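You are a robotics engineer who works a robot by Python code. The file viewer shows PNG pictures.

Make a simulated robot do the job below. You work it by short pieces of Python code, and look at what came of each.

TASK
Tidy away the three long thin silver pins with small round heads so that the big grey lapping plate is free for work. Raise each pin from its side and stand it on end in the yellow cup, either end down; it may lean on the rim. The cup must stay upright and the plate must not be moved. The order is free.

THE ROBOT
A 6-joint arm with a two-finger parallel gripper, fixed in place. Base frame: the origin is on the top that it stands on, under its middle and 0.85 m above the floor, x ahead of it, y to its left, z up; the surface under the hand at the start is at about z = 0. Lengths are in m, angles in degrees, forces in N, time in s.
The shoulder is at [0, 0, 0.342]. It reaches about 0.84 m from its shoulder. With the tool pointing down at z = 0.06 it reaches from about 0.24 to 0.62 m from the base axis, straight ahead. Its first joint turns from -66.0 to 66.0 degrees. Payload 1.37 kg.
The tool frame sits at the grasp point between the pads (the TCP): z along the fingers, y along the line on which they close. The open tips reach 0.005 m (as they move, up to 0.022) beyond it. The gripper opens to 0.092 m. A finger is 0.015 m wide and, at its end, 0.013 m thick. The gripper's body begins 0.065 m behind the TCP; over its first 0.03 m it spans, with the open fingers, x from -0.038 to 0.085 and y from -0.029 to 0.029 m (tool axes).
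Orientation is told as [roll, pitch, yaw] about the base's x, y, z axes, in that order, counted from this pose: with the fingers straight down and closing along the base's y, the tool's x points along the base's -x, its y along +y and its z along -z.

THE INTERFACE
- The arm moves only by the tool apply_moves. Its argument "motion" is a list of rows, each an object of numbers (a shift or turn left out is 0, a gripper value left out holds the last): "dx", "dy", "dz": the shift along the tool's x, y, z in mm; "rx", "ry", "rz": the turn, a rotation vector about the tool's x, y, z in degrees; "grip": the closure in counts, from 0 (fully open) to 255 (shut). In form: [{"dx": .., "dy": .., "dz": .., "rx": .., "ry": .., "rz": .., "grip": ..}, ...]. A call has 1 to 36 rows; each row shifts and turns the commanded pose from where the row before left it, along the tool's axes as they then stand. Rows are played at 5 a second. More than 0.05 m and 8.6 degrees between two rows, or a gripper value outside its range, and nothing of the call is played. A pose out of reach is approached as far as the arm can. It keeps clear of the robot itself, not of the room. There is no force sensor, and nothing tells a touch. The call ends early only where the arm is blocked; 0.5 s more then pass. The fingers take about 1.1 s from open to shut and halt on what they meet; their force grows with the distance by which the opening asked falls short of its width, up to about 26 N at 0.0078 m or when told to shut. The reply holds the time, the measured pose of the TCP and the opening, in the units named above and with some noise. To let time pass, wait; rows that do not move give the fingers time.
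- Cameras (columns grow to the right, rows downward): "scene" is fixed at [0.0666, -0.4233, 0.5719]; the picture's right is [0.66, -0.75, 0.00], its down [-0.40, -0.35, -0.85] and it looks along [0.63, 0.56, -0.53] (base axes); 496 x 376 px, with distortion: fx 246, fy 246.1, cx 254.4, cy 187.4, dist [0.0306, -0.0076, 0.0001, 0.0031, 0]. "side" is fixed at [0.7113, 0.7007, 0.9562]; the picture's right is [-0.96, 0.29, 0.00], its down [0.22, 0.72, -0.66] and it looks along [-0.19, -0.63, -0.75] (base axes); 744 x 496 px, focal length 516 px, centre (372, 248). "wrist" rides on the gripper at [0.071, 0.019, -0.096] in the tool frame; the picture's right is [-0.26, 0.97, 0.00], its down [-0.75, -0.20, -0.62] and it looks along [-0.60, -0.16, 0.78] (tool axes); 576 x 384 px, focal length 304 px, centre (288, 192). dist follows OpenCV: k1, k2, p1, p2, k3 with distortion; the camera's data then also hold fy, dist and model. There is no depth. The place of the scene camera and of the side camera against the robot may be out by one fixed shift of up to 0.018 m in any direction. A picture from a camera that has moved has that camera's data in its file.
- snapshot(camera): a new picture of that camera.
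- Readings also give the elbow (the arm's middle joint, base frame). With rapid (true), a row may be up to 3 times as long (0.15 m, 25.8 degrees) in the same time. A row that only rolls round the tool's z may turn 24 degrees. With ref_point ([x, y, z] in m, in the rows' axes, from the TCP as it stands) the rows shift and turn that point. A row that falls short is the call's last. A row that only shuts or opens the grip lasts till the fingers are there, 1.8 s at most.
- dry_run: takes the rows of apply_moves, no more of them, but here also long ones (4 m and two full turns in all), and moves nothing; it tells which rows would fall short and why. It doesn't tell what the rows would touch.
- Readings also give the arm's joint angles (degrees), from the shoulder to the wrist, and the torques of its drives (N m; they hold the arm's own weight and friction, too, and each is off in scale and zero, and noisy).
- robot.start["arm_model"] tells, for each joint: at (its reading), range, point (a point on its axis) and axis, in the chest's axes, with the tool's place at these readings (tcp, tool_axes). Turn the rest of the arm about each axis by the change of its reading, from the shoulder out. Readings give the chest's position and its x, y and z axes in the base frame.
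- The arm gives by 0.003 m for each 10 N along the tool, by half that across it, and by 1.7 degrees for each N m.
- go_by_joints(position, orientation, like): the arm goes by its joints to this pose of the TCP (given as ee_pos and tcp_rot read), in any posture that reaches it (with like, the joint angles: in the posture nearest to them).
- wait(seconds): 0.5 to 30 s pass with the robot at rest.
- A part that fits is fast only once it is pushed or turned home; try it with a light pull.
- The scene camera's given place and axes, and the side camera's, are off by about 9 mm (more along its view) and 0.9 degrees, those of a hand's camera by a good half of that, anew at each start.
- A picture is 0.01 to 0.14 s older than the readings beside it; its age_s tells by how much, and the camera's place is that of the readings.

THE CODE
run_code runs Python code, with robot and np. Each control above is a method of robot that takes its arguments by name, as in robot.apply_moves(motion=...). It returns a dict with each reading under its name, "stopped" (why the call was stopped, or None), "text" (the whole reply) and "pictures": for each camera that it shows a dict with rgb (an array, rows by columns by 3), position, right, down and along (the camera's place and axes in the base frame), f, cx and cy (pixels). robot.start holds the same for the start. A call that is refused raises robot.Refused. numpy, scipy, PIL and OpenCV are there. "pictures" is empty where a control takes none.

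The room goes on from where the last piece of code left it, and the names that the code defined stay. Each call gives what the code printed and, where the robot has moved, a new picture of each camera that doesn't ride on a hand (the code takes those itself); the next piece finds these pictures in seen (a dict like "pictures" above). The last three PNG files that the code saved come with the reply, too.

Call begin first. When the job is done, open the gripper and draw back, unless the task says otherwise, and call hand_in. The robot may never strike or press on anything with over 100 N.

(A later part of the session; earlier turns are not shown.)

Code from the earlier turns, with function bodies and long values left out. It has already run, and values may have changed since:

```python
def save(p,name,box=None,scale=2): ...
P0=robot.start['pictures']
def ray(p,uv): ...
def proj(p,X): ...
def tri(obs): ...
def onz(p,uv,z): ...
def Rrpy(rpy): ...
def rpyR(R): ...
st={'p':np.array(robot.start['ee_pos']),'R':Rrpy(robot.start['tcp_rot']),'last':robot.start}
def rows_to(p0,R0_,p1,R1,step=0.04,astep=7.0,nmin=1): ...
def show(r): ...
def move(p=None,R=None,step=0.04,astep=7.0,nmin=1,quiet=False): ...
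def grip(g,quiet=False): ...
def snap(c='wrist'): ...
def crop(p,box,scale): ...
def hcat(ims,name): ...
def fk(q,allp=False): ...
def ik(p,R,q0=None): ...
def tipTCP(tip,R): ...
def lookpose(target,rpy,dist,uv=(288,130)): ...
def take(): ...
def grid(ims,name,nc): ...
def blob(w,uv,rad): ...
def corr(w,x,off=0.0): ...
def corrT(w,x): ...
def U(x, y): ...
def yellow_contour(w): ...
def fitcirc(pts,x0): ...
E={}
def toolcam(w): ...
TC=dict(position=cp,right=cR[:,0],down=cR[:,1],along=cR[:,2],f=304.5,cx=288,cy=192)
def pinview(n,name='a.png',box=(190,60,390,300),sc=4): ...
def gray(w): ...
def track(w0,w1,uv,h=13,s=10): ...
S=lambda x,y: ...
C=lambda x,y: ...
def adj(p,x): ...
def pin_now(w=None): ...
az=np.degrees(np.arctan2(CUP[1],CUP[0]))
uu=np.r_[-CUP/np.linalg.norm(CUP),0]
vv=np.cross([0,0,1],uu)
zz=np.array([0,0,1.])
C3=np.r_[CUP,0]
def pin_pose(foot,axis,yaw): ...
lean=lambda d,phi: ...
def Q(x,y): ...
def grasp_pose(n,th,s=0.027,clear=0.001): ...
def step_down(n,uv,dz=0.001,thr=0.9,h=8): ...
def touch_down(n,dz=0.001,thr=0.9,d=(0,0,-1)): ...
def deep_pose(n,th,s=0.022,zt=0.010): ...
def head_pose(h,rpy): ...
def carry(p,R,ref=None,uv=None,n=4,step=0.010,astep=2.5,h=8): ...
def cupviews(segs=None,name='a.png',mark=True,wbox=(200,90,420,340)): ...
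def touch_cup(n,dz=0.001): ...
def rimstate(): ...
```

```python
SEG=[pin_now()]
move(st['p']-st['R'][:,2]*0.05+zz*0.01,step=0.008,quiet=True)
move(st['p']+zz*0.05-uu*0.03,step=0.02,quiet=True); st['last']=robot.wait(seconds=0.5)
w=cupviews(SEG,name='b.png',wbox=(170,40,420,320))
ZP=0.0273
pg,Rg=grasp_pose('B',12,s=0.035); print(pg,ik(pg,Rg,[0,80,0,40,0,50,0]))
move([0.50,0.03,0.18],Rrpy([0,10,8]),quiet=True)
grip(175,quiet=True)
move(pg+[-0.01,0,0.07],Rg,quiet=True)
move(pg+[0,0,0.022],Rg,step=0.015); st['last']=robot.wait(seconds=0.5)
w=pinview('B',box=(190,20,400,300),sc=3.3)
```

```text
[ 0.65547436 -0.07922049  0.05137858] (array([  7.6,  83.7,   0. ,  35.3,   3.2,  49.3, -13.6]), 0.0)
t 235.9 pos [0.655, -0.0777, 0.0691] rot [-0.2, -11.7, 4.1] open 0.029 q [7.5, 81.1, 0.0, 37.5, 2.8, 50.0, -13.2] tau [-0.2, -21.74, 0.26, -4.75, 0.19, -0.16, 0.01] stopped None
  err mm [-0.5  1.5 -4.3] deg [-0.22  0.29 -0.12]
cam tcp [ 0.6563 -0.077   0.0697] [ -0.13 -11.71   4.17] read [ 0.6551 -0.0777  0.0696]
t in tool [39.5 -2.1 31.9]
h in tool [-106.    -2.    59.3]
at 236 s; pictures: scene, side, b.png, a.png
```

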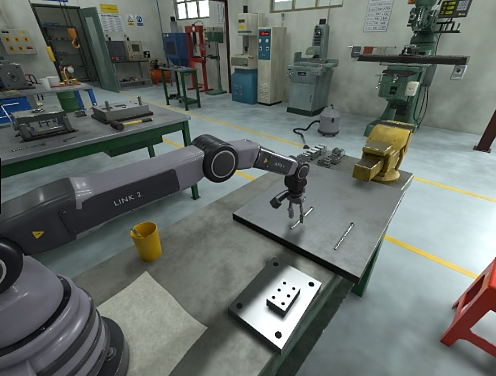

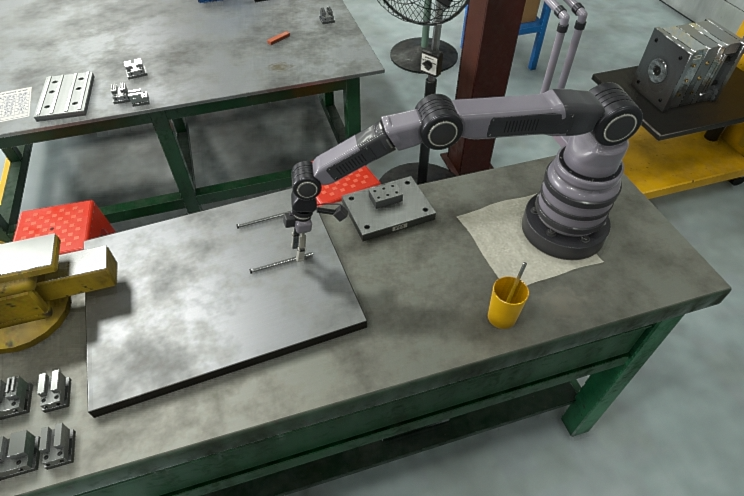

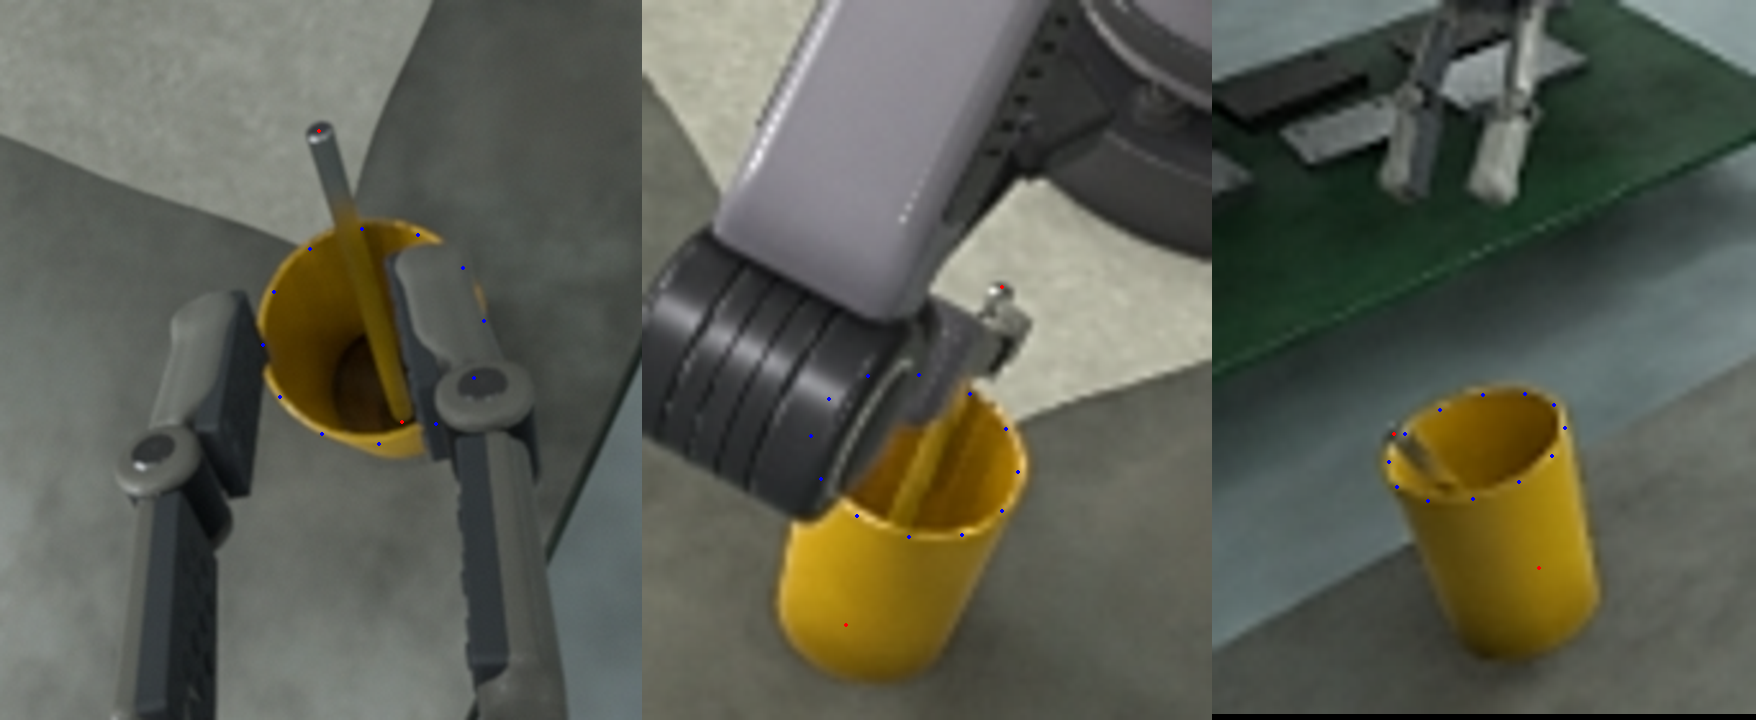

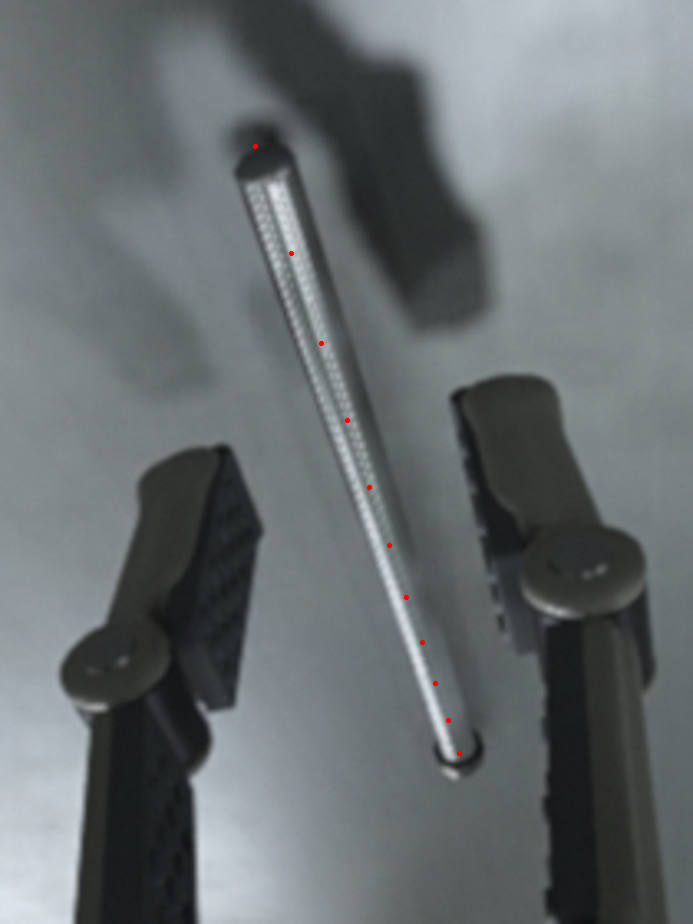

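```python
grip(195,quiet=True)
move(pg+[0,-0.0013,0.006],step=0.005); st['last']=robot.wait(seconds=0.5)
assert touch_down(7)
move(st['p']+zz*0.0014,quiet=True)
w=pinview('B',box=(190,20,400,300),sc=3.3,name='b.png')
grip(222); r=grip(255); st['last']=robot.wait(seconds=0.5); show(st['last'])
wa=take(); zgrab=st['p'][2]
move(st['p']+zz*0.005,step=0.002); st['last']=robot.wait(seconds=0.5); wb=take()
hcat([crop(x,(220,50,380,310),3.5) for x in (wa,wb)],'a.png')
```

```text
t 238.2 pos [0.656, -0.0799, 0.0543] rot [-0.2, -11.8, 4.1] open 0.0219 q [7.6, 83.6, 0.0, 34.9, 2.9, 50.0, -13.4] tau [-0.18, -20.92, 0.24, -4.76, 0.09, -0.13, 0.01] stopped None
  err mm [ 0.5  0.6 -3.1] deg [-0.21  0.19 -0.12]
cmd [ 0.6555 -0.0805  0.0564] read [0.6559, -0.0798, 0.0543] cam [ 0.6544 -0.0794  0.0534] [-0.2, -11.8, 4.1] dtau [ 0.02 -0.07  0.07  0.01] 0.0219
cmd [ 0.6555 -0.0805  0.0554] read [0.6563, -0.0798, 0.0527] cam [ 0.6549 -0.0802  0.0521] [-0.2, -11.8, 4.1] dtau [ 0.03  0.05 -0.15 -0.02] 0.0219
cmd [ 0.6555 -0.0805  0.0544] read [0.6546, -0.08, 0.0524] cam [ 0.6565 -0.0802  0.0507] [-0.2, -11.8, 4.1] dtau [-0.03 -0.06 -0.07 -0.01] 0.0219
cmd [ 0.6555 -0.0805  0.0534] read [0.6556, -0.0807, 0.0509] cam [ 0.6553 -0.0797  0.0509] [-0.2, -11.8, 4.1] dtau [ 0.16 -0.17  0.43 -0.04] 0.0219
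cmd [ 0.6555 -0.0805  0.0524] read [0.6549, -0.0801, 0.0522] cam [ 0.6547 -0.0801  0.0509] [-0.1, -11.8, 4.1] dtau [-0.41  2.06  1.35  0.18] 0.0217
touch
cam tcp [ 0.6546 -0.08    0.051 ] [ -0.07 -11.66   4.04] read [ 0.6547 -0.08    0.0522]
t in tool [33.9  0.7 14. ]
h in tool [-111.7    1.1   41.2]
t 245.9 pos [0.6546, -0.08, 0.0523] rot [-0.1, -11.7, 4.1] open 0.0122 q [7.6, 83.8, 0.0, 35.1, 3.0, 49.8, -13.4] tau [-0.11, -20.25, 0.07, -4.72, 0.05, -0.12, 0.06] stopped None
t 246.9 pos [0.6551, -0.0808, 0.0507] rot [-0.1, -11.7, 4.1] open 0.0112 q [7.7, 84.1, 0.0, 34.5, 3.0, 50.1, -13.4] tau [-0.28, -20.78, 0.09, -4.45, 0.12, -0.18, -0.01] stopped None
t 247.4 pos [0.6551, -0.0808, 0.0507] rot [-0.1, -11.7, 4.1] open 0.0112 q [7.7, 84.1, 0.0, 34.5, 3.0, 50.1, -13.4] tau [-0.19, -20.46, 0.16, -4.65, 0.13, -0.14, 0.05] stopped None
t 248.3 pos [0.6548, -0.0783, 0.0557] rot [-0.1, -11.7, 4.1] open 0.0112 q [7.6, 83.2, 0.0, 35.6, 3.0, 49.9, -13.4] tau [-0.28, -21.38, 0.18, -4.63, 0.14, -0.14, 0.06] stopped None
  err mm [-0.7  2.2 -3.1] deg [-0.12  0.29 -0.1 ]
at 249 s; pictures: scene, side, b.png, a.png
```

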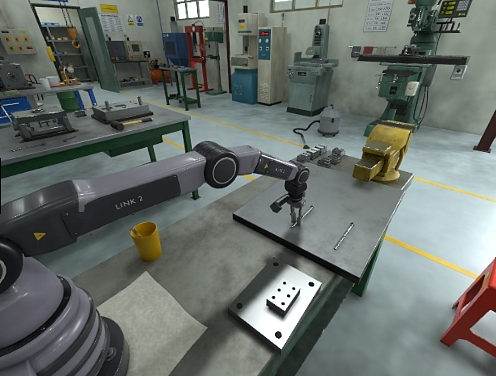

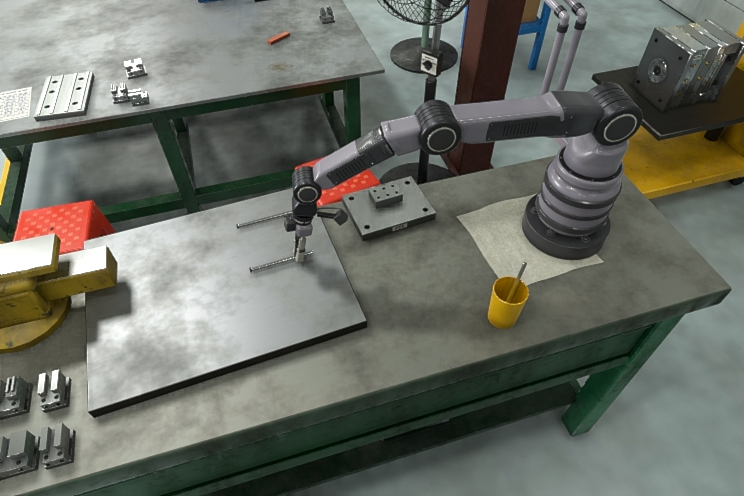

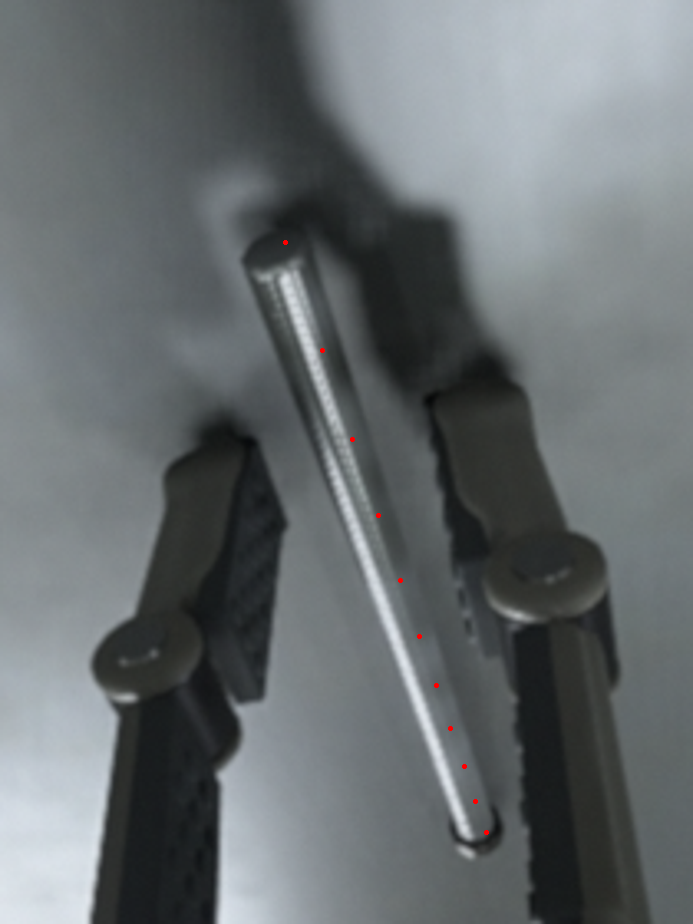

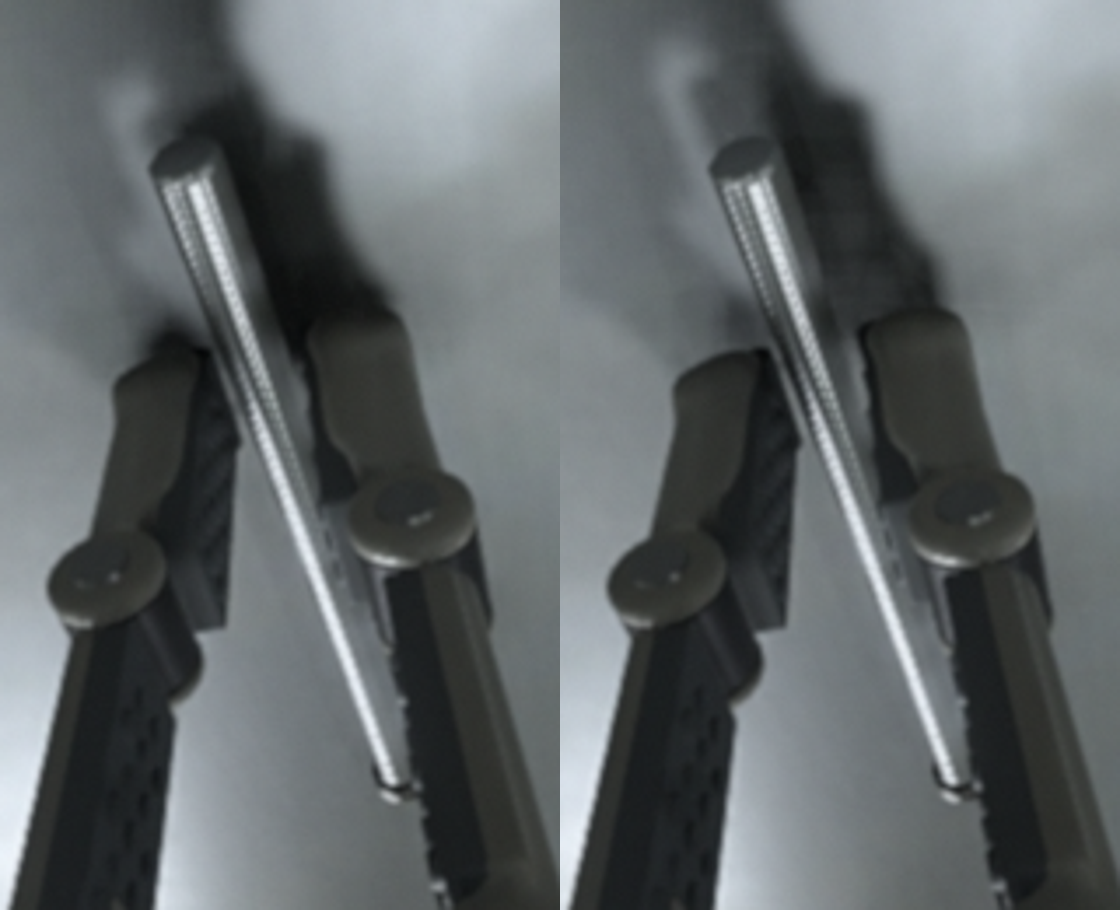

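```python
UVt=[(333,276),(273,96)]; st['ref']=wb
shift=np.array([0.5185-0.625,0.078,0])
carry(st['p']+shift,st['R'],n=3,step=0.008)
move([st['p'][0],st['p'][1],zgrab+0.002],quiet=True)
touch_down(6)
w=take(); crop(w,(150,20,450,340),3).save('a.png')
```

```text
[0.6183, -0.0525, 0.0574] [-0.1, -11.7, 4.1] 0.0112 [0. 0.] [0.    0.125] [3.1, 36.5, -11.9]
[0.5826, -0.0285, 0.0557] [-0.1, -11.7, 4.1] 0.0112 [ 0.    -0.125] [-0.125  0.125] [3.0, 27.5, -9.9]
[0.5469, -0.0021, 0.0571] [-0.1, -11.7, 4.1] 0.0112 [0. 0.] [0.125 0.875] [2.4, 19.8, -6.8]
cmd [ 0.549  -0.0025  0.0548] read [0.5464, -0.0017, 0.0529] cam [ 0.5467 -0.0016  0.053 ] [-0.1, -11.7, 4.1] dtau [-0.03 -0.03 -0.31 -0.04] 0.0112
cmd [ 0.549  -0.0025  0.0538] read [0.5472, -0.0019, 0.0519] cam [ 0.5477 -0.0014  0.0514] [-0.1, -11.7, 4.1] dtau [-0.04  0.3  -0.27 -0.04] 0.0112
cmd [ 0.549  -0.0025  0.0528] read [0.5475, -0.0019, 0.0515] cam [ 0.5488 -0.0015  0.0503] [-0.1, -11.8, 4.1] dtau [-0.01  0.6   0.13  0.06] 0.0112
cmd [ 0.549  -0.0025  0.0518] read [0.5471, -0.0014, 0.0515] cam [ 0.5474 -0.0009  0.0506] [-0.1, -11.8, 4.1] dtau [-0.8   2.29  1.12  0.21] 0.0112
touch
at 260 s; pictures: scene, side, a.png
```

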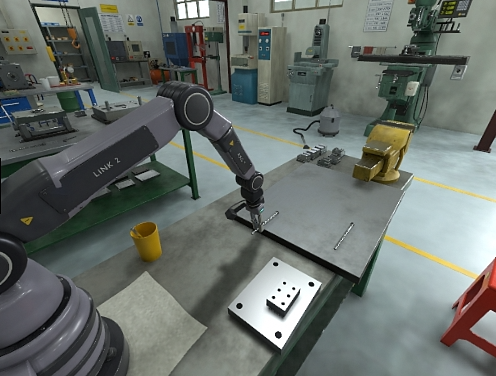

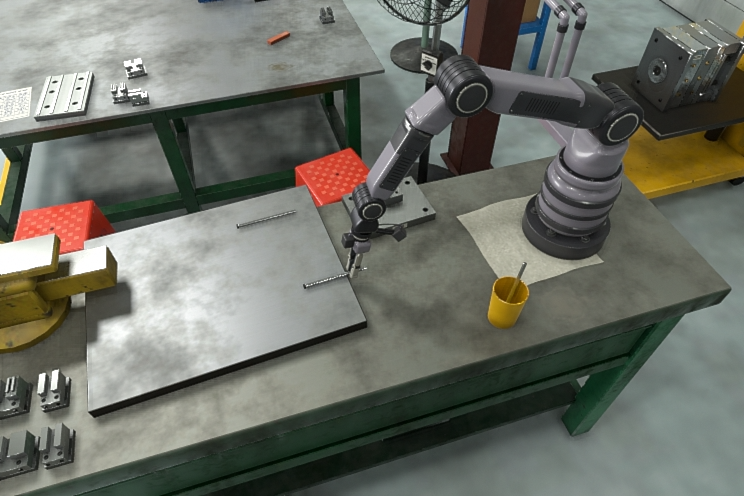

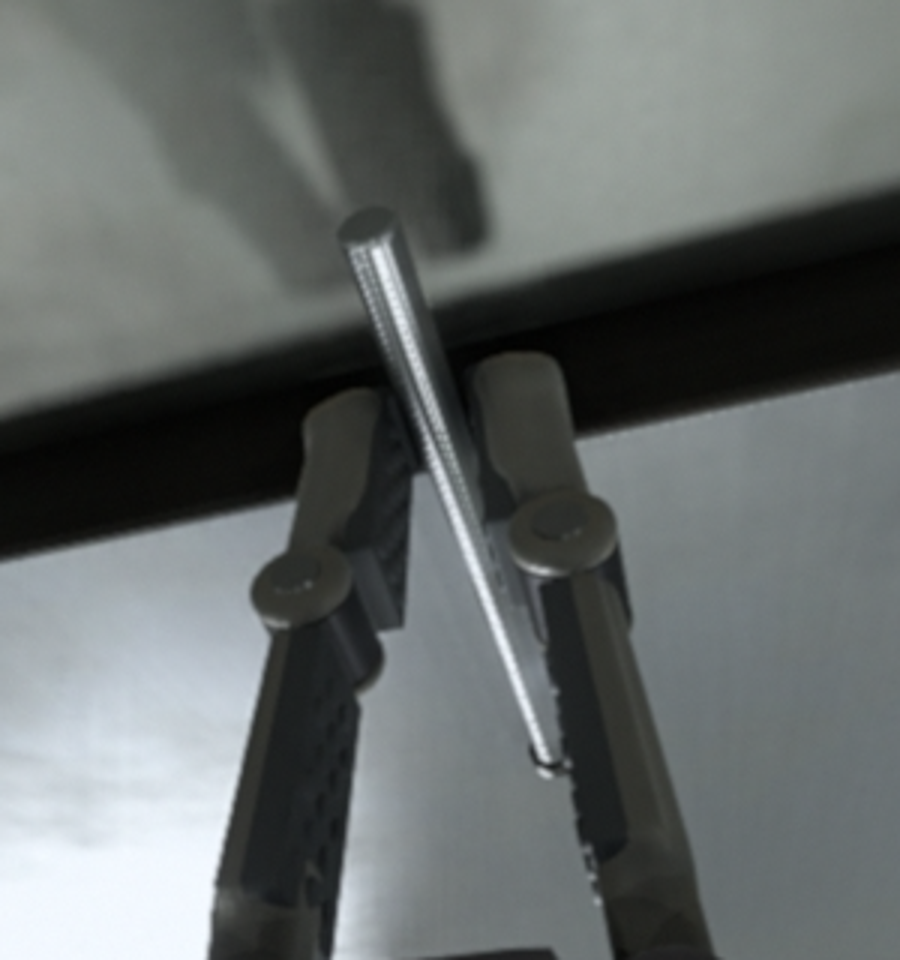

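```python
move(st['p']+zz*0.0015,quiet=True)
w=snap(); p,R=toolcam(w); p=(p+np.array(st['last']['ee_pos']))/2
E['Bt']=p+R@np.array([0.0330,0,0.0125]); E['Bh']=p+R@np.array([-0.1117,0,0.0420]); E['Bt'][2]=E['Bh'][2]=0.0328; print(E['Bt'],E['Bh'])
grip(222,quiet=True); grip(175,quiet=True); st['last']=robot.wait(seconds=1.0)
pg,Rg=deep_pose('B',16); print(pg,ik(pg,Rg))
move(pg+zz*0.014,Rg,step=0.005,astep=2); st['last']=robot.wait(seconds=0.5)
w=pinview('B',box=(190,50,400,320),sc=3.3)
PIN={'t':np.array([0.0211,0,0.0039]),'h':np.array([-0.1202,0,0.0445])}
B3=np.c_[uu,vv,zz]
for sg in (1,-1):
    f=C3+B3@[0.009,sg*0.012,0.0105]; q=C3+B3@[-0.014,sg*0.0205,0.0967]
    for dy in (-40,-20,0,20,40,60):
        p,R=pin_pose(f,q-f,az+dy); print(sg,dy,R[2,2].round(2),ik(p,R,[-36,60,0,90,0,90,0]),ik(p+zz*0.12,R,[-36,60,0,90,0,90,0]))
```

```text
[ 0.51727359 -0.00321056  0.0328    ] [0.66458602 0.00723728 0.0328    ]
[ 0.536469   -0.00184916  0.04241262] (array([  0.7,  64.2,   0. ,  90.7,   8.1,   9.3, -12.5]), 0.0)
t 263.9 pos [0.534, -0.0005, 0.0541] rot [-0.2, -15.7, 4.2] open 0.0293 q [0.4, 62.3, 0.0, 91.9, 5.5, 10.2, -9.8] tau [-0.6, -17.72, 0.31, -2.97, 0.09, -0.07, 0.08] stopped None
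  err mm [-2.5  1.3 -2.3] deg [-0.21  0.29  0.09]
cam tcp [ 0.5346 -0.0006  0.0542] [ -0.36 -15.65   4.03] read [ 5.339e-01 -4.000e-04  5.390e-02]
t in tool [22.6 -1.3 15.9]
h in tool [-119.6   -1.    55.8]
1 -40 -0.02 (array([-19.1,  81. ,   0. ,  68. ,  25.3, 115. ,  17.8]), 2.73) (array([-18.3,  61.7,   0. ,  81.5,  27.3, 115. ,  20.9]), 8.56)
1 -20 -0.0 (array([-25.5,  79.9,   0. ,  65.1,  12.8, 115. ,   7.1]), 9.54) (array([-24.8,  60.6,   0. ,  77.8,  14.3, 115. ,   9.1]), 16.42)
1 0 -0.02 (array([-33.1,  79.5,   0. ,  64.2,  -1.9, 115. ,  -6.4]), 10.54) (array([-33.2,  60.2,   0. ,  76.5,  -2.2, 115. ,  -6.7]), 17.85)
1 20 -0.06 (array([-40.2,  80. ,   0. ,  65.6, -15.7, 115. , -18.7]), 5.09) (array([-40.9,  60.7,   0. ,  78.3, -17.3, 115. , -21. ]), 11.83)
1 40 -0.13 (array([-46.5,  77.9,   0. ,  72.4, -27. , 109.1, -26.8]), 0.0) (array([-46.6,  61.5,   0. ,  81.8, -28.4, 115. , -30.4]), 0.39)
1 60 -0.22 (array([-52.8,  71.8,   0. ,  86.2, -37.8,  94.7, -29.7]), 0.0) (array([-52.8,  55.4,   0. ,  93.5, -38.6, 101.9, -35.3]), 0.0)
-1 -40 -0.13 (array([-25.4,  78. ,   0. ,  72.4,  27. , 109.1,  26.8]), 0.0) (array([-25.4,  61.5,   0. ,  81.8,  28.4, 115. ,  30.4]), 0.4)
-1 -20 -0.06 (array([-31.7,  80. ,   0. ,  65.6,  15.7, 115. ,  18.7]), 5.09) (array([-31. ,  60.7,   0. ,  78.3,  17.3, 115. ,  21. ]), 11.83)
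-1 0 -0.02 (array([-38.9,  79.5,   0. ,  64.2,   1.9, 115. ,   6.4]), 10.54) (array([-38.7,  60.2,   0. ,  76.5,   2.2, 115. ,   6.7]), 17.85)
-1 20 -0.0 (array([-46.4,  79.9,   0. ,  65.2, -12.8, 115. ,  -7.1]), 9.53) (array([-47.2,  60.6,   0. ,  77.8, -14.3, 115. ,  -9.1]), 16.42)
-1 40 -0.02 (array([-52.8,  81. ,   0. ,  68. , -25.3, 115. , -17.8]), 2.73) (array([-53.7,  61.7,   0. ,  81.5, -27.3, 115. , -20.9]), 8.56)
-1 60 -0.06 (array([-58.9,  77.9,   0. ,  77.8, -35.9, 106.5, -23.8]), 0.0) (array([-58.9,  61.2,   0. ,  87.7, -37.4, 112. , -28.2]), 0.0)
at 264 s; pictures: scene, side, a.png
```

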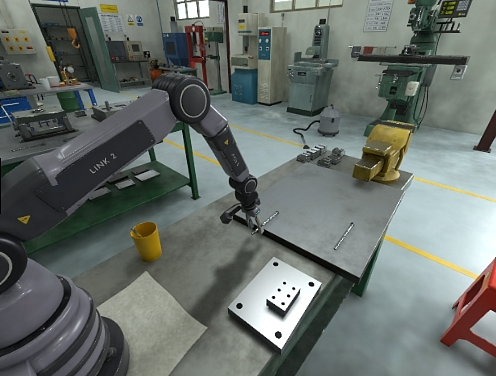

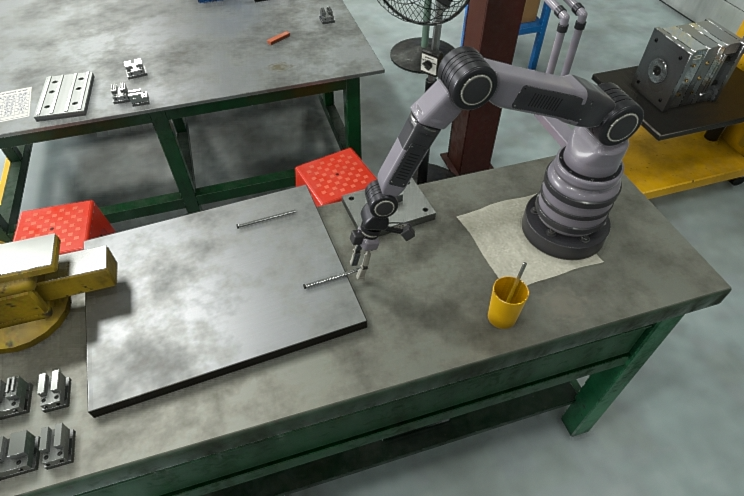

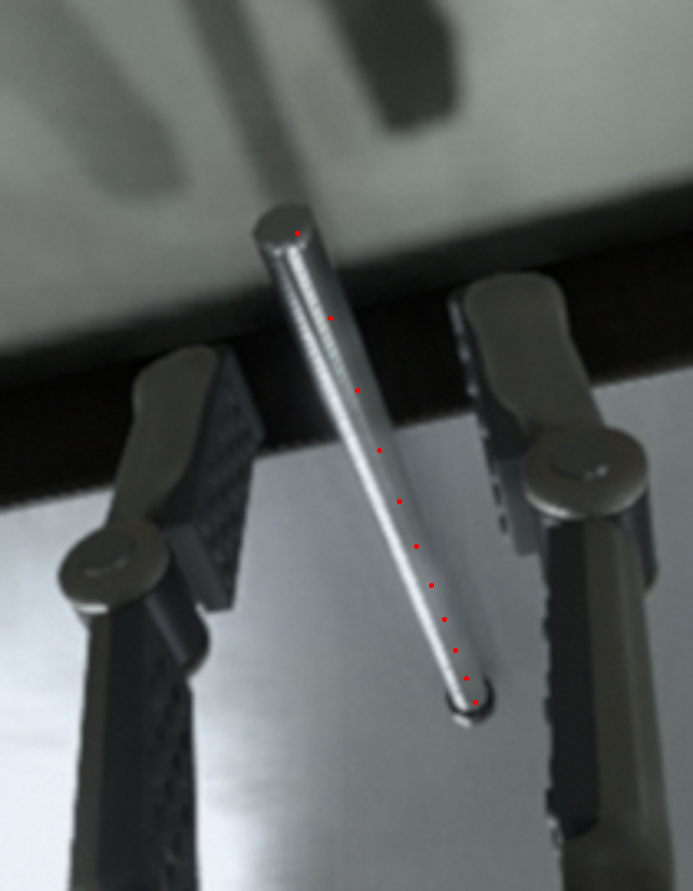

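```python
for k in 'th': E['B'+k]=E['B'+k]+[0,-0.0012,0]
move(pg+[0.0015,-0.0024,0.0028],step=0.003); st['last']=robot.wait(seconds=0.5)
w=pinview('B',box=(190,50,400,320),sc=3.3,name='b.png')
grip(205,quiet=True); grip(222); r=grip(255); st['last']=robot.wait(seconds=0.5); show(st['last'])
wa=take(); pa,Ra=toolcam(wa); pa=(pa+wa['tp'])/2
PIN={k:Ra.T@(E['B'+k]-pa) for k in 'th'}; print(PIN)
PIN['h'][1]=-0.0013; PIN['t'][1]=-0.0004; print([(proj(TC,PIN[k])+.5-[220,90])*4 for k in 'th'])
move(st['p']+[0,0,0.015],step=0.004); st['last']=robot.wait(seconds=2)
wb=take()
hcat([crop(x,(220,90,380,310),4) for x in (wa,wb)],'a.png')
```

```text
t 265.5 pos [0.5363, -0.0026, 0.0436] rot [-0.2, -15.5, 4.0] open 0.0293 q [0.6, 64.1, 0.0, 90.6, 6.0, 9.8, -10.4] tau [-0.07, -17.43, 0.25, -3.24, 0.18, -0.21, -0.04] stopped None
  err mm [-1.7  1.6 -1.6] deg [-0.23  0.49 -0.11]
cam tcp [ 0.5354 -0.0026  0.0434] [ -0.34 -15.65   4.08] read [ 0.5363 -0.0026  0.0436]
t in tool [20.4 -0.5  5.3]
h in tool [-121.8   -0.4   45.2]
t 267.6 pos [0.5362, -0.0026, 0.0432] rot [-0.2, -15.5, 4.0] open 0.0121 q [0.6, 64.1, 0.0, 90.6, 6.0, 9.8, -10.4] tau [-0.34, -17.61, 0.14, -3.2, 0.09, -0.14, 0.08] stopped None
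t 268.6 pos [0.5362, -0.0026, 0.0432] rot [-0.2, -15.5, 4.0] open 0.011 q [0.6, 64.1, 0.0, 90.6, 6.0, 9.8, -10.4] tau [-0.18, -17.58, 0.3, -2.89, 0.1, -0.15, 0.03] stopped None
t 269.1 pos [0.5362, -0.0026, 0.0432] rot [-0.2, -15.5, 4.0] open 0.011 q [0.6, 64.1, 0.0, 90.6, 6.0, 9.8, -10.4] tau [-0.51, -17.64, 0.24, -2.86, 0.13, -0.21, 0.04] stopped None
{'t': array([ 0.02069083, -0.00048427,  0.00492118]), 'h': array([-0.12151696, -0.00031311,  0.04474349])}
[array([253.78381523, 194.21967987]), array([463.34009009, 746.36748799])]
t 270.4 pos [0.5354, -0.002, 0.0575] rot [-0.2, -15.5, 4.0] open 0.011 q [0.6, 62.0, 0.0, 91.5, 5.4, 11.0, -9.8] tau [-0.67, -18.45, 0.17, -2.87, -0.04, -0.25, 0.09] stopped None
  err mm [-2.6  2.2 -2.7] deg [-0.23  0.49 -0.11]
at 272 s; pictures: scene, side, b.png, a.png
```

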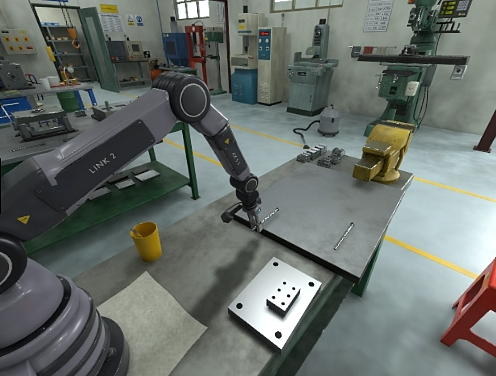

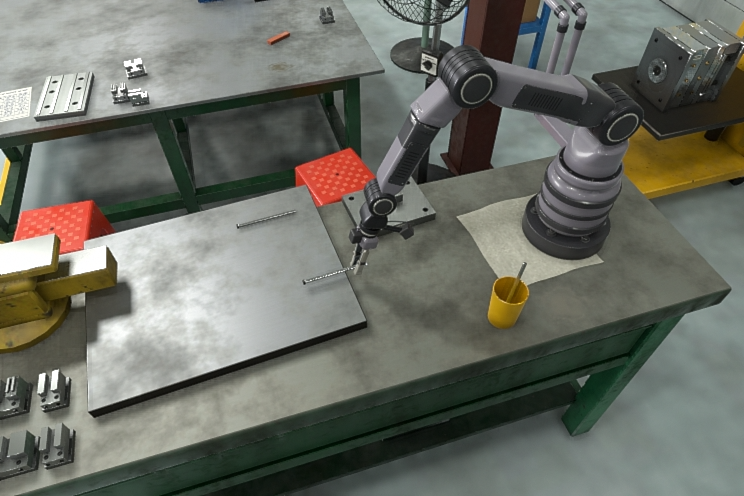

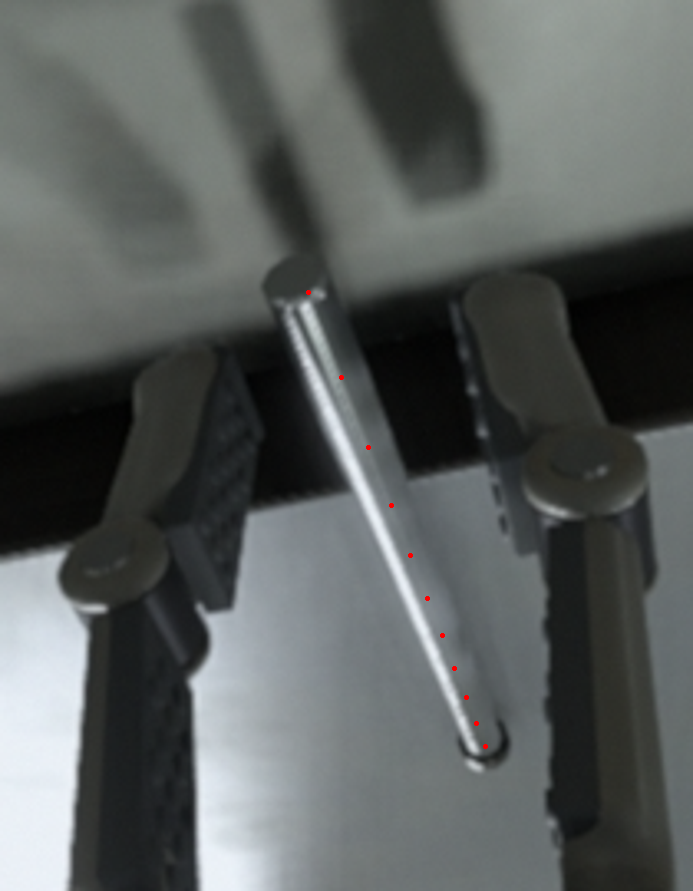

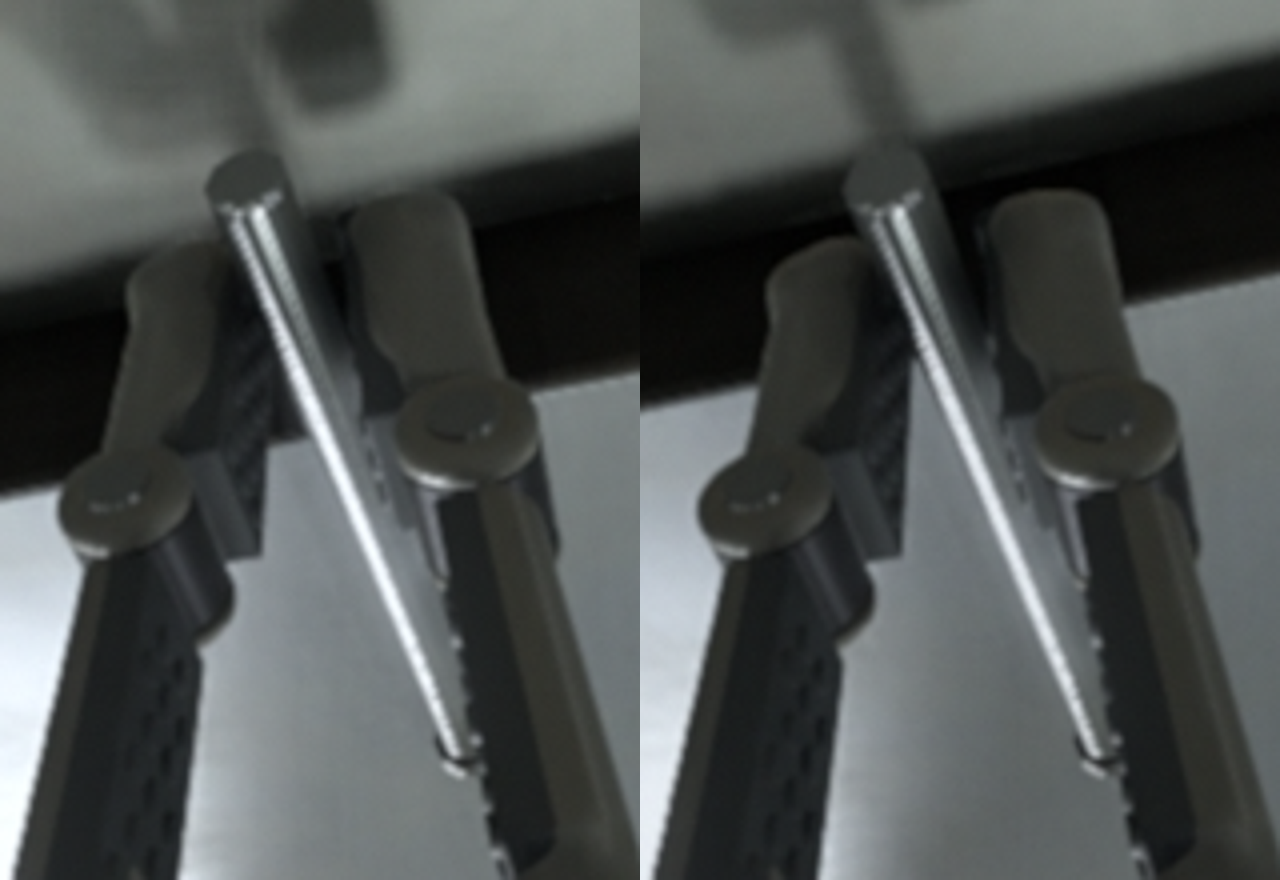

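```python
def cup_pose(h,q,dy):
    f=C3+B3@np.array(h)/1000; qq=C3+B3@np.array([q[0],q[1],q[2] if len(q)>2 else 96.7])/1000
    return pin_pose(f,qq-f,az+dy)
WP=[((-8,-12,125),(-22,-15,215)),((-6,-15,75),(-10,-16)),((1,-16,40),(-11,-18.5)),((8,-12.5,16),(-12,-19)),((8,-12.5,10),(-14.5,-19.5))]
for h,q in WP:
    p,R=cup_pose(h,q,-62); print(p.round(3),rpyR(R).round(1),R[2,2].round(2),ik(p,R,[-20,60,0,90,30,90,20]))
UVt=[(335,280),(281,135)]; st['ref']=wb
carry(*head_pose([0.63,0.02,0.052],[0,5,4]),n=2)
carry(*head_pose([0.50,0.06,0.052],[0,20,5]),n=2)
carry(*head_pose([0.40,0.10,0.045],[0,55,0]),n=3)
```

```text
[0.288 0.218 0.252] [-32.8  74.5 -57.5] -0.22 (array([-17.1,  55.2,   0. ,  94. ,  40.4, 100.6,  28.5]), 0.0)
[0.286 0.222 0.201] [-38.4  73.6 -62.8] -0.22 (array([-17.8,  62.1,   0. ,  91.6,  40.2,  97.4,  27.4]), 0.0)
[0.283 0.221 0.165] [-43.7  73.5 -67.8] -0.21 (array([-17.8,  67.3,   0. ,  89.7,  39.9,  95.8,  26.5]), 0.0)
[0.28 0.22 0.14] [-48.   71.  -71.8] -0.22 (array([-18.1,  70.4,   0. ,  88.2,  39.2,  93.9,  28. ]), 0.0)
[0.281 0.221 0.134] [-49.9  70.8 -73.5] -0.21 (array([-18.1,  71.6,   0. ,  87. ,  39.2,  94.3,  28.5]), 0.0)
[0.5245, 0.005, 0.0815] [-0.1, -5.4, 4.1] 0.011 [0.5 0. ] [0.   0.25] [0.4, 28.1, -3.9]
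[0.5104, 0.0139, 0.1067] [-0.3, 5.1, 3.9] 0.011 [ 0.125 -0.125] [-0.125  0.   ] [-0.5, 44.8, -1.9]
[0.4543, 0.0336, 0.1198] [-0.4, 12.5, 4.4] 0.011 [0.125 0.   ] [ 0.   -0.25] [-0.5, 47.8, 0.4]
[0.4003, 0.053, 0.1338] [-0.3, 20.1, 4.7] 0.011 [ 0.125 -0.125] [ 0.25  -0.125] [0.8, 51.0, 1.9]
[0.3875, 0.07, 0.146] [0.1, 31.8, 3.6] 0.011 [ 0.    -0.125] [ 0.    -0.375] [3.3, 66.7, 3.2]
[0.3778, 0.0879, 0.1565] [0.1, 43.7, 2.0] 0.011 [-0.125  0.125] [-0.125 -0.375] [5.8, 81.3, 5.0]
[0.3638, 0.1022, 0.1686] [-0.4, 55.2, 0.0] 0.011 [-0.5    0.125] [ 0.    -0.375] [8.9, 93.7, 7.0]
at 283 s; pictures: scene, side
```

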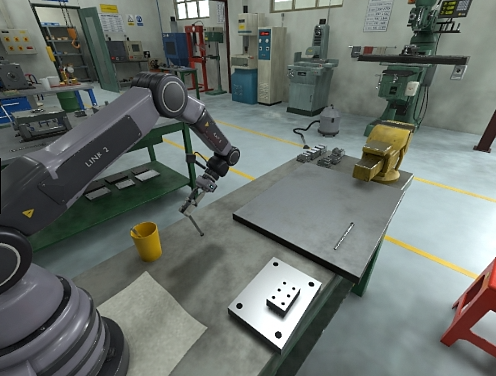

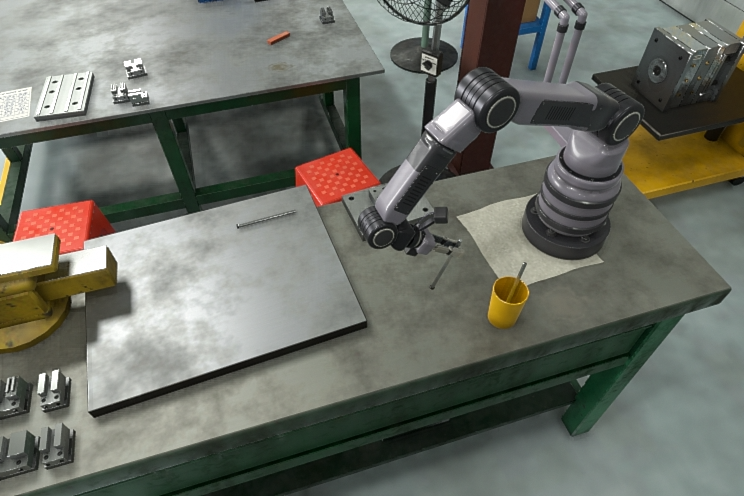

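```python
p0,R0w=cup_pose(*WP[0],-62)
carry(np.array([0.35,0.17,0.125])-R0w@PIN['h'],R0w,n=3)
carry(p0,R0w,n=2); st['last']=robot.wait(seconds=0.5)
def rel(X): return ((np.array(X)-C3)@B3*1000).round(1)
t,h=pin_now(); print(rel(h),rel(t),[rel(x) for x in SEG[0]])
w=cupviews(SEG+[(t,h)],wbox=(200,100,440,360))
```

```text
[0.3677, 0.129, 0.1973] [-4.1, 62.8, -12.3] 0.011 [ 0.125 -0.125] [0.25 0.  ] [17.3, 103.8, 15.2]
[0.3692, 0.1556, 0.2228] [-14.0, 69.5, -30.5] 0.011 [-0.125  0.125] [0.375 0.   ] [26.7, 110.2, 24.7]
[0.3696, 0.1826, 0.2505] [-34.1, 74.4, -58.8] 0.011 [-0.25  0.  ] [ 1.    -0.625] [37.5, 113.8, 34.9]
[0.3285, 0.2, 0.2507] [-34.0, 74.4, -58.6] 0.011 [ 0.375 -0.125] [0. 0.] [38.4, 106.6, 31.4]
[0.2861, 0.2204, 0.2502] [-33.8, 74.3, -58.5] 0.011 [0.5   1.375] [-0.375  0.25 ] [40.7, 100.3, 28.6]
[ -7.3 -14.4 123.5] [-30.8 -19.4 269.2] [array([ 45.8,   0.5, 142.1]), array([-15.8,  -0.3,   8.7])]
at 291 s; pictures: scene, side, a.png
```

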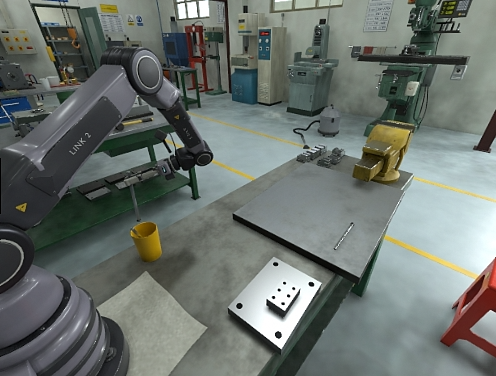

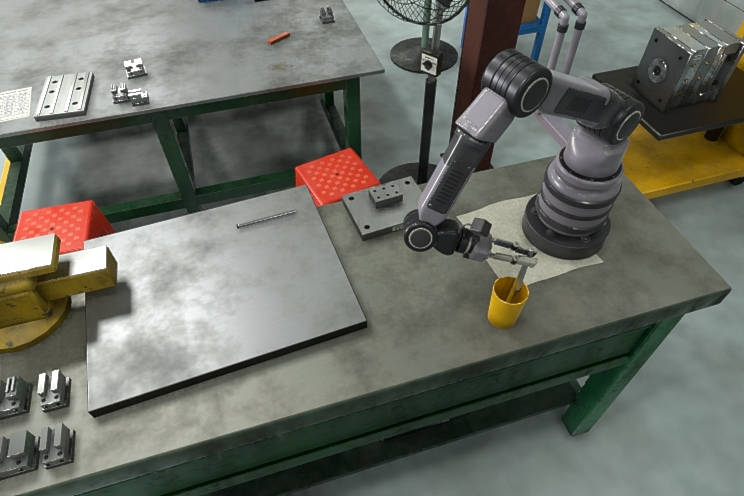

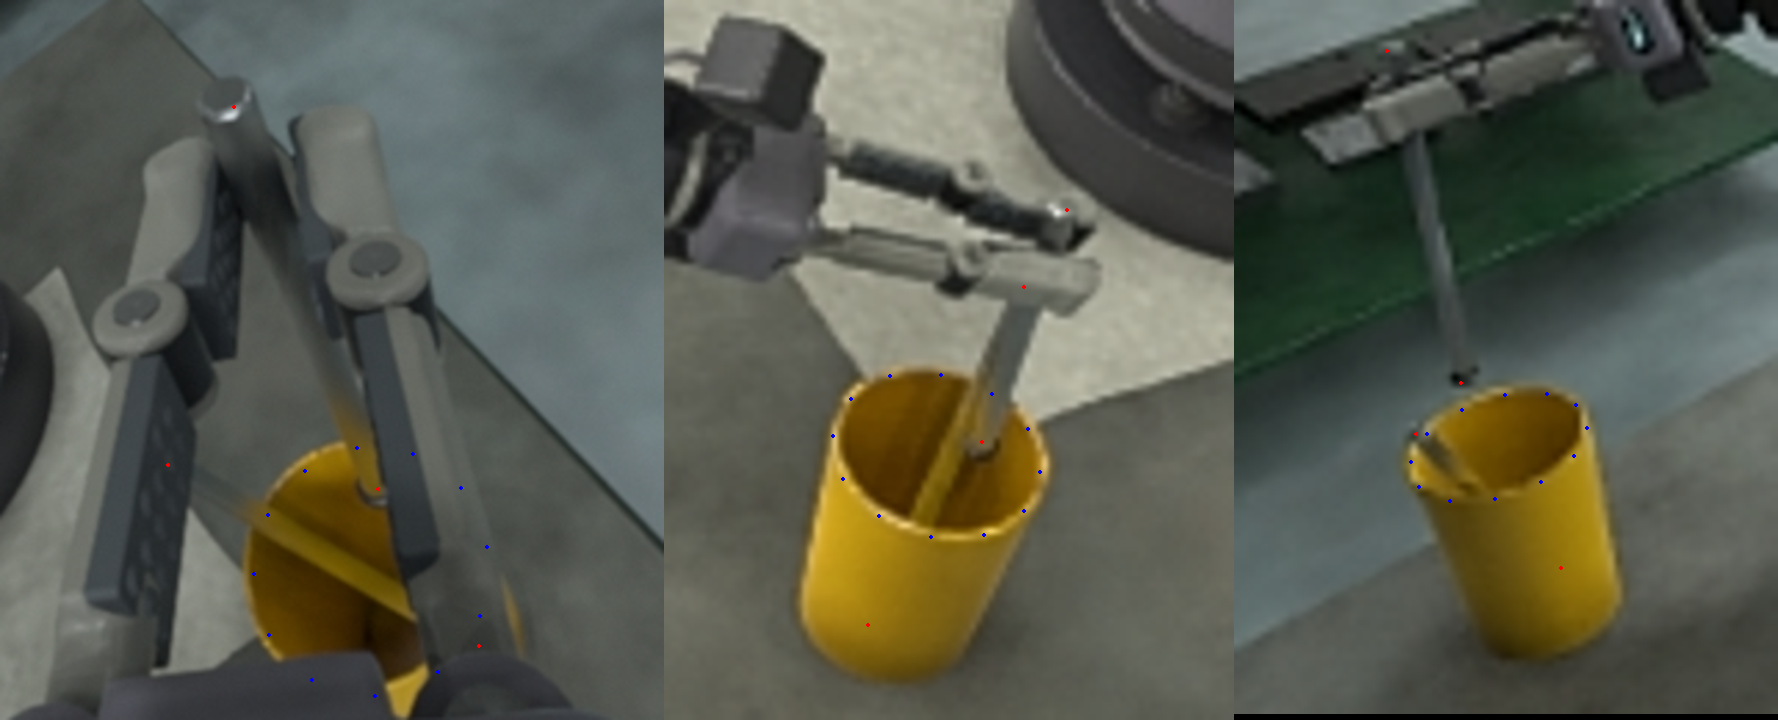

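```python
OFF=B3@np.array([-0.0005,0.0016,0.0])
def cup_go(h,q,dy,**k):
    p,R=cup_pose(h,q,dy); move(p+OFF,R,step=k.get('step',0.006),astep=k.get('astep',1.5),quiet=True); st['last']=robot.wait(seconds=0.5); rimstate(); print('   tau',st['last']['joint torques'],st['last']['opening'])
for h,q in [WP[1],((-2,-16,56),(-10.5,-17.5)),WP[2],((5,-14.5,28),(-11.5,-19)),WP[3]]:
    cup_go(h,q,-62)
w=cupviews(SEG+[pin_now()],wbox=(170,100,440,380))
```

```text
head [ -5.  -14.8  74.1] at rim [ -9.3 -15.8  96.7] r 18.3 cup px [-0.125 -0.125] 0.61
   tau [-0.21, -16.97, 0.21, -2.11, 0.45, 0.61, 0.06] 0.011
head [ -1.6 -16.2  54.6] at rim [-10.5 -17.8  96.7] r 20.7 cup px [-0.125  0.   ] 0.62
   tau [-0.37, -16.89, 0.28, -2.03, 0.4, 0.62, 0.04] 0.011
head [  1.7 -17.   39.5] at rim [-10.3 -19.3  96.7] r 21.9 cup px [-0.125  0.   ] 0.62
   tau [-0.24, -17.24, 0.39, -2.16, 0.41, 0.62, 0.06] 0.011
head [  6.  -15.4  28.5] at rim [-10.4 -19.9  96.7] r 22.5 cup px [-0.125  0.125] 0.62
   tau [-0.08, -17.14, -0.01, -1.65, 0.4, 0.62, 0.02] 0.011
head [  9.2 -14.1  15.7] at rim [-11.2 -20.3  96.7] r 23.1 cup px [-0.25   0.125] 0.59
   tau [-0.13, -17.32, 0.28, -1.64, 0.35, 0.59, 0.03] 0.011
at 299 s; pictures: scene, side, a.png
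```

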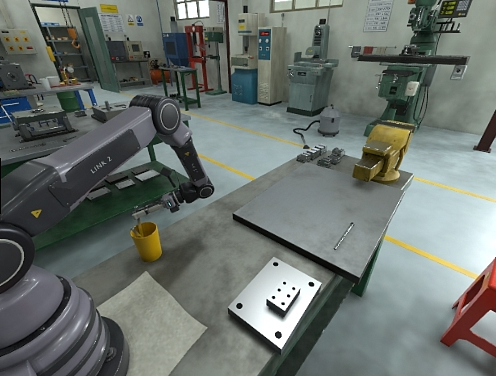

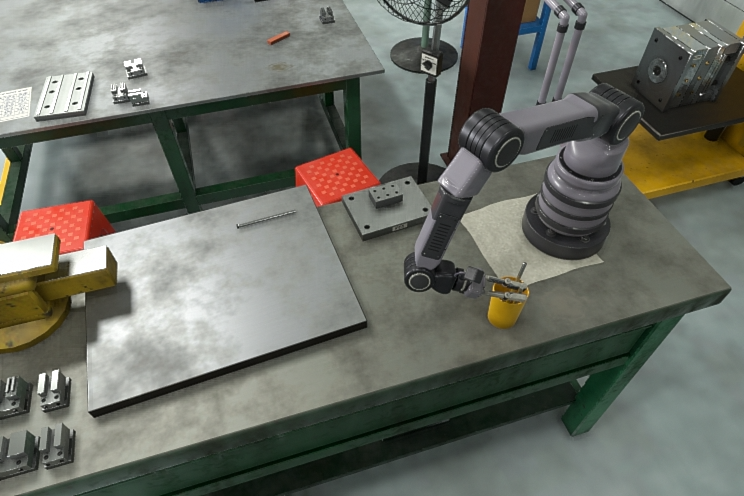

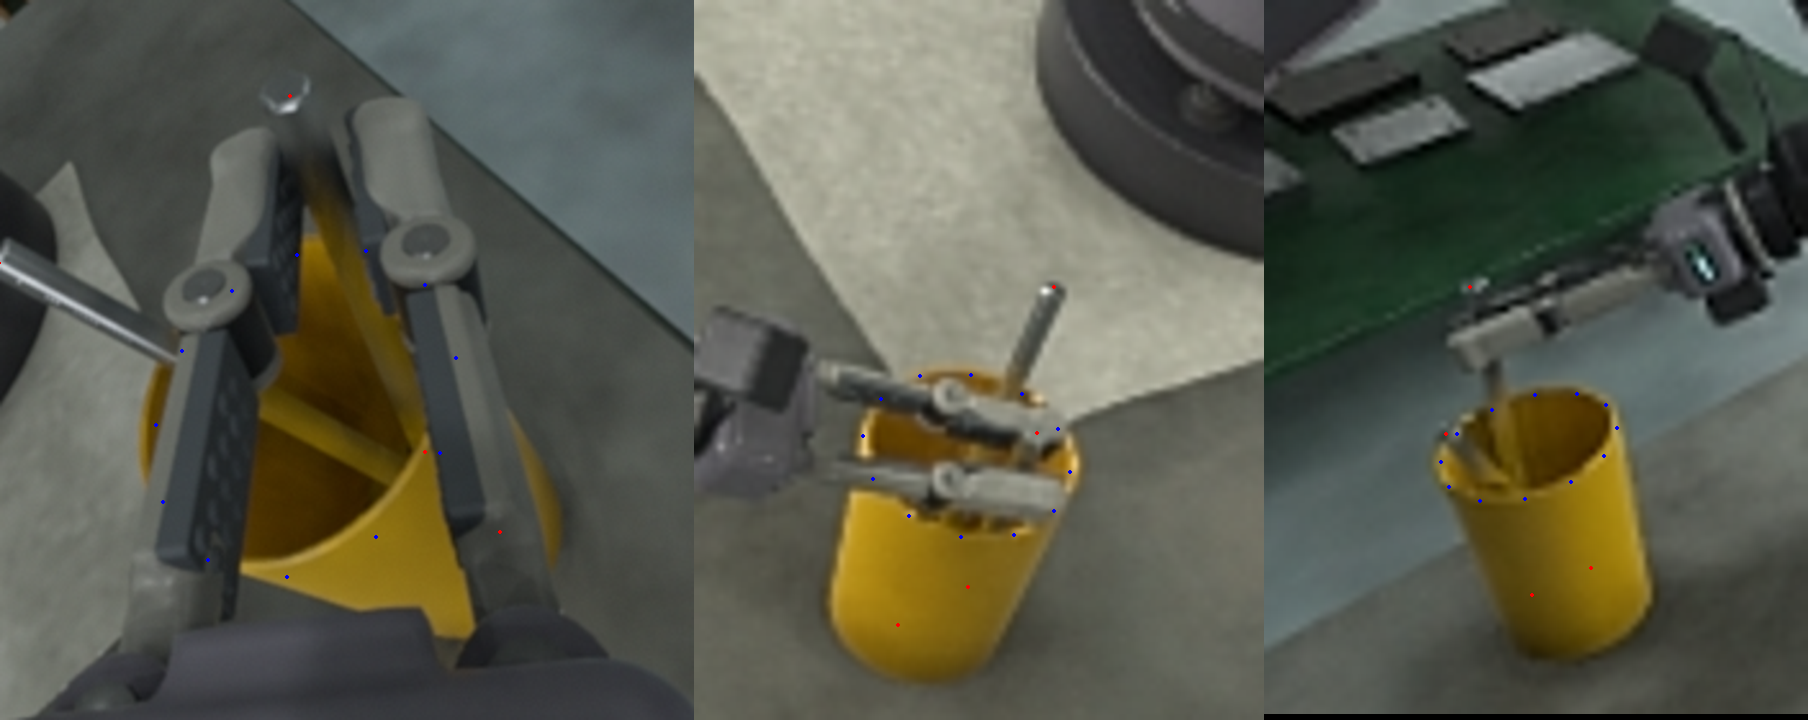

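```python
cup_go((8,-12,12.5),(-14.3,-18.8),-62,step=0.002,astep=0.7)
touch_cup(7)
move(st['p']+zz*0.0007,quiet=True); rimstate()
w=cupviews(SEG+[pin_now()],wbox=(170,100,440,380))
```

```text
head [  9.1 -11.6  11.5] at rim [-13.7 -18.4  96.7] r 22.9 cup px [-0.25   0.125] 0.61
   tau [-0.23, -17.23, 0.0, -1.85, 0.35, 0.61, 0.01] 0.011
cmd [0.2833 0.2198 0.1352] head [  9.3 -12.2  10.2] [-51.4, 70.9, -74.8] dtau [-0.11  0.07 -0.23 -0.   -0.02] 0.011
cmd [0.2833 0.2198 0.1342] head [  8.9 -12.9   9.8] [-51.4, 70.9, -74.8] dtau [-0.11 -0.08 -0.2  -0.   -0.01] 0.011
cmd [0.2833 0.2198 0.1332] head [  8.3 -13.7   8.5] [-51.4, 70.9, -74.8] dtau [-0.29  0.02 -0.2   0.07 -0.01] 0.011
cmd [0.2833 0.2198 0.1322] head [  7.5 -12.7   7.9] [-51.4, 70.8, -74.7] dtau [-0.11  0.   -0.37  0.11 -0.06] 0.011
cmd [0.2833 0.2198 0.1312] head [  8.  -11.7   6.2] [-51.4, 70.8, -74.8] dtau [-0.09  0.03 -0.36  0.09 -0.06] 0.011
cmd [0.2833 0.2198 0.1302] head [  8.8 -11.7   5.6] [-51.6, 70.8, -75.1] dtau [-0.    0.64 -0.53  0.03 -0.23] 0.011
touch
head [  8.8 -11.7   5.6] at rim [-15.8 -18.9  96.7] r 24.7 cup px [-0.375  0.   ] 0.41
at 308 s; pictures: scene, side, a.png
```

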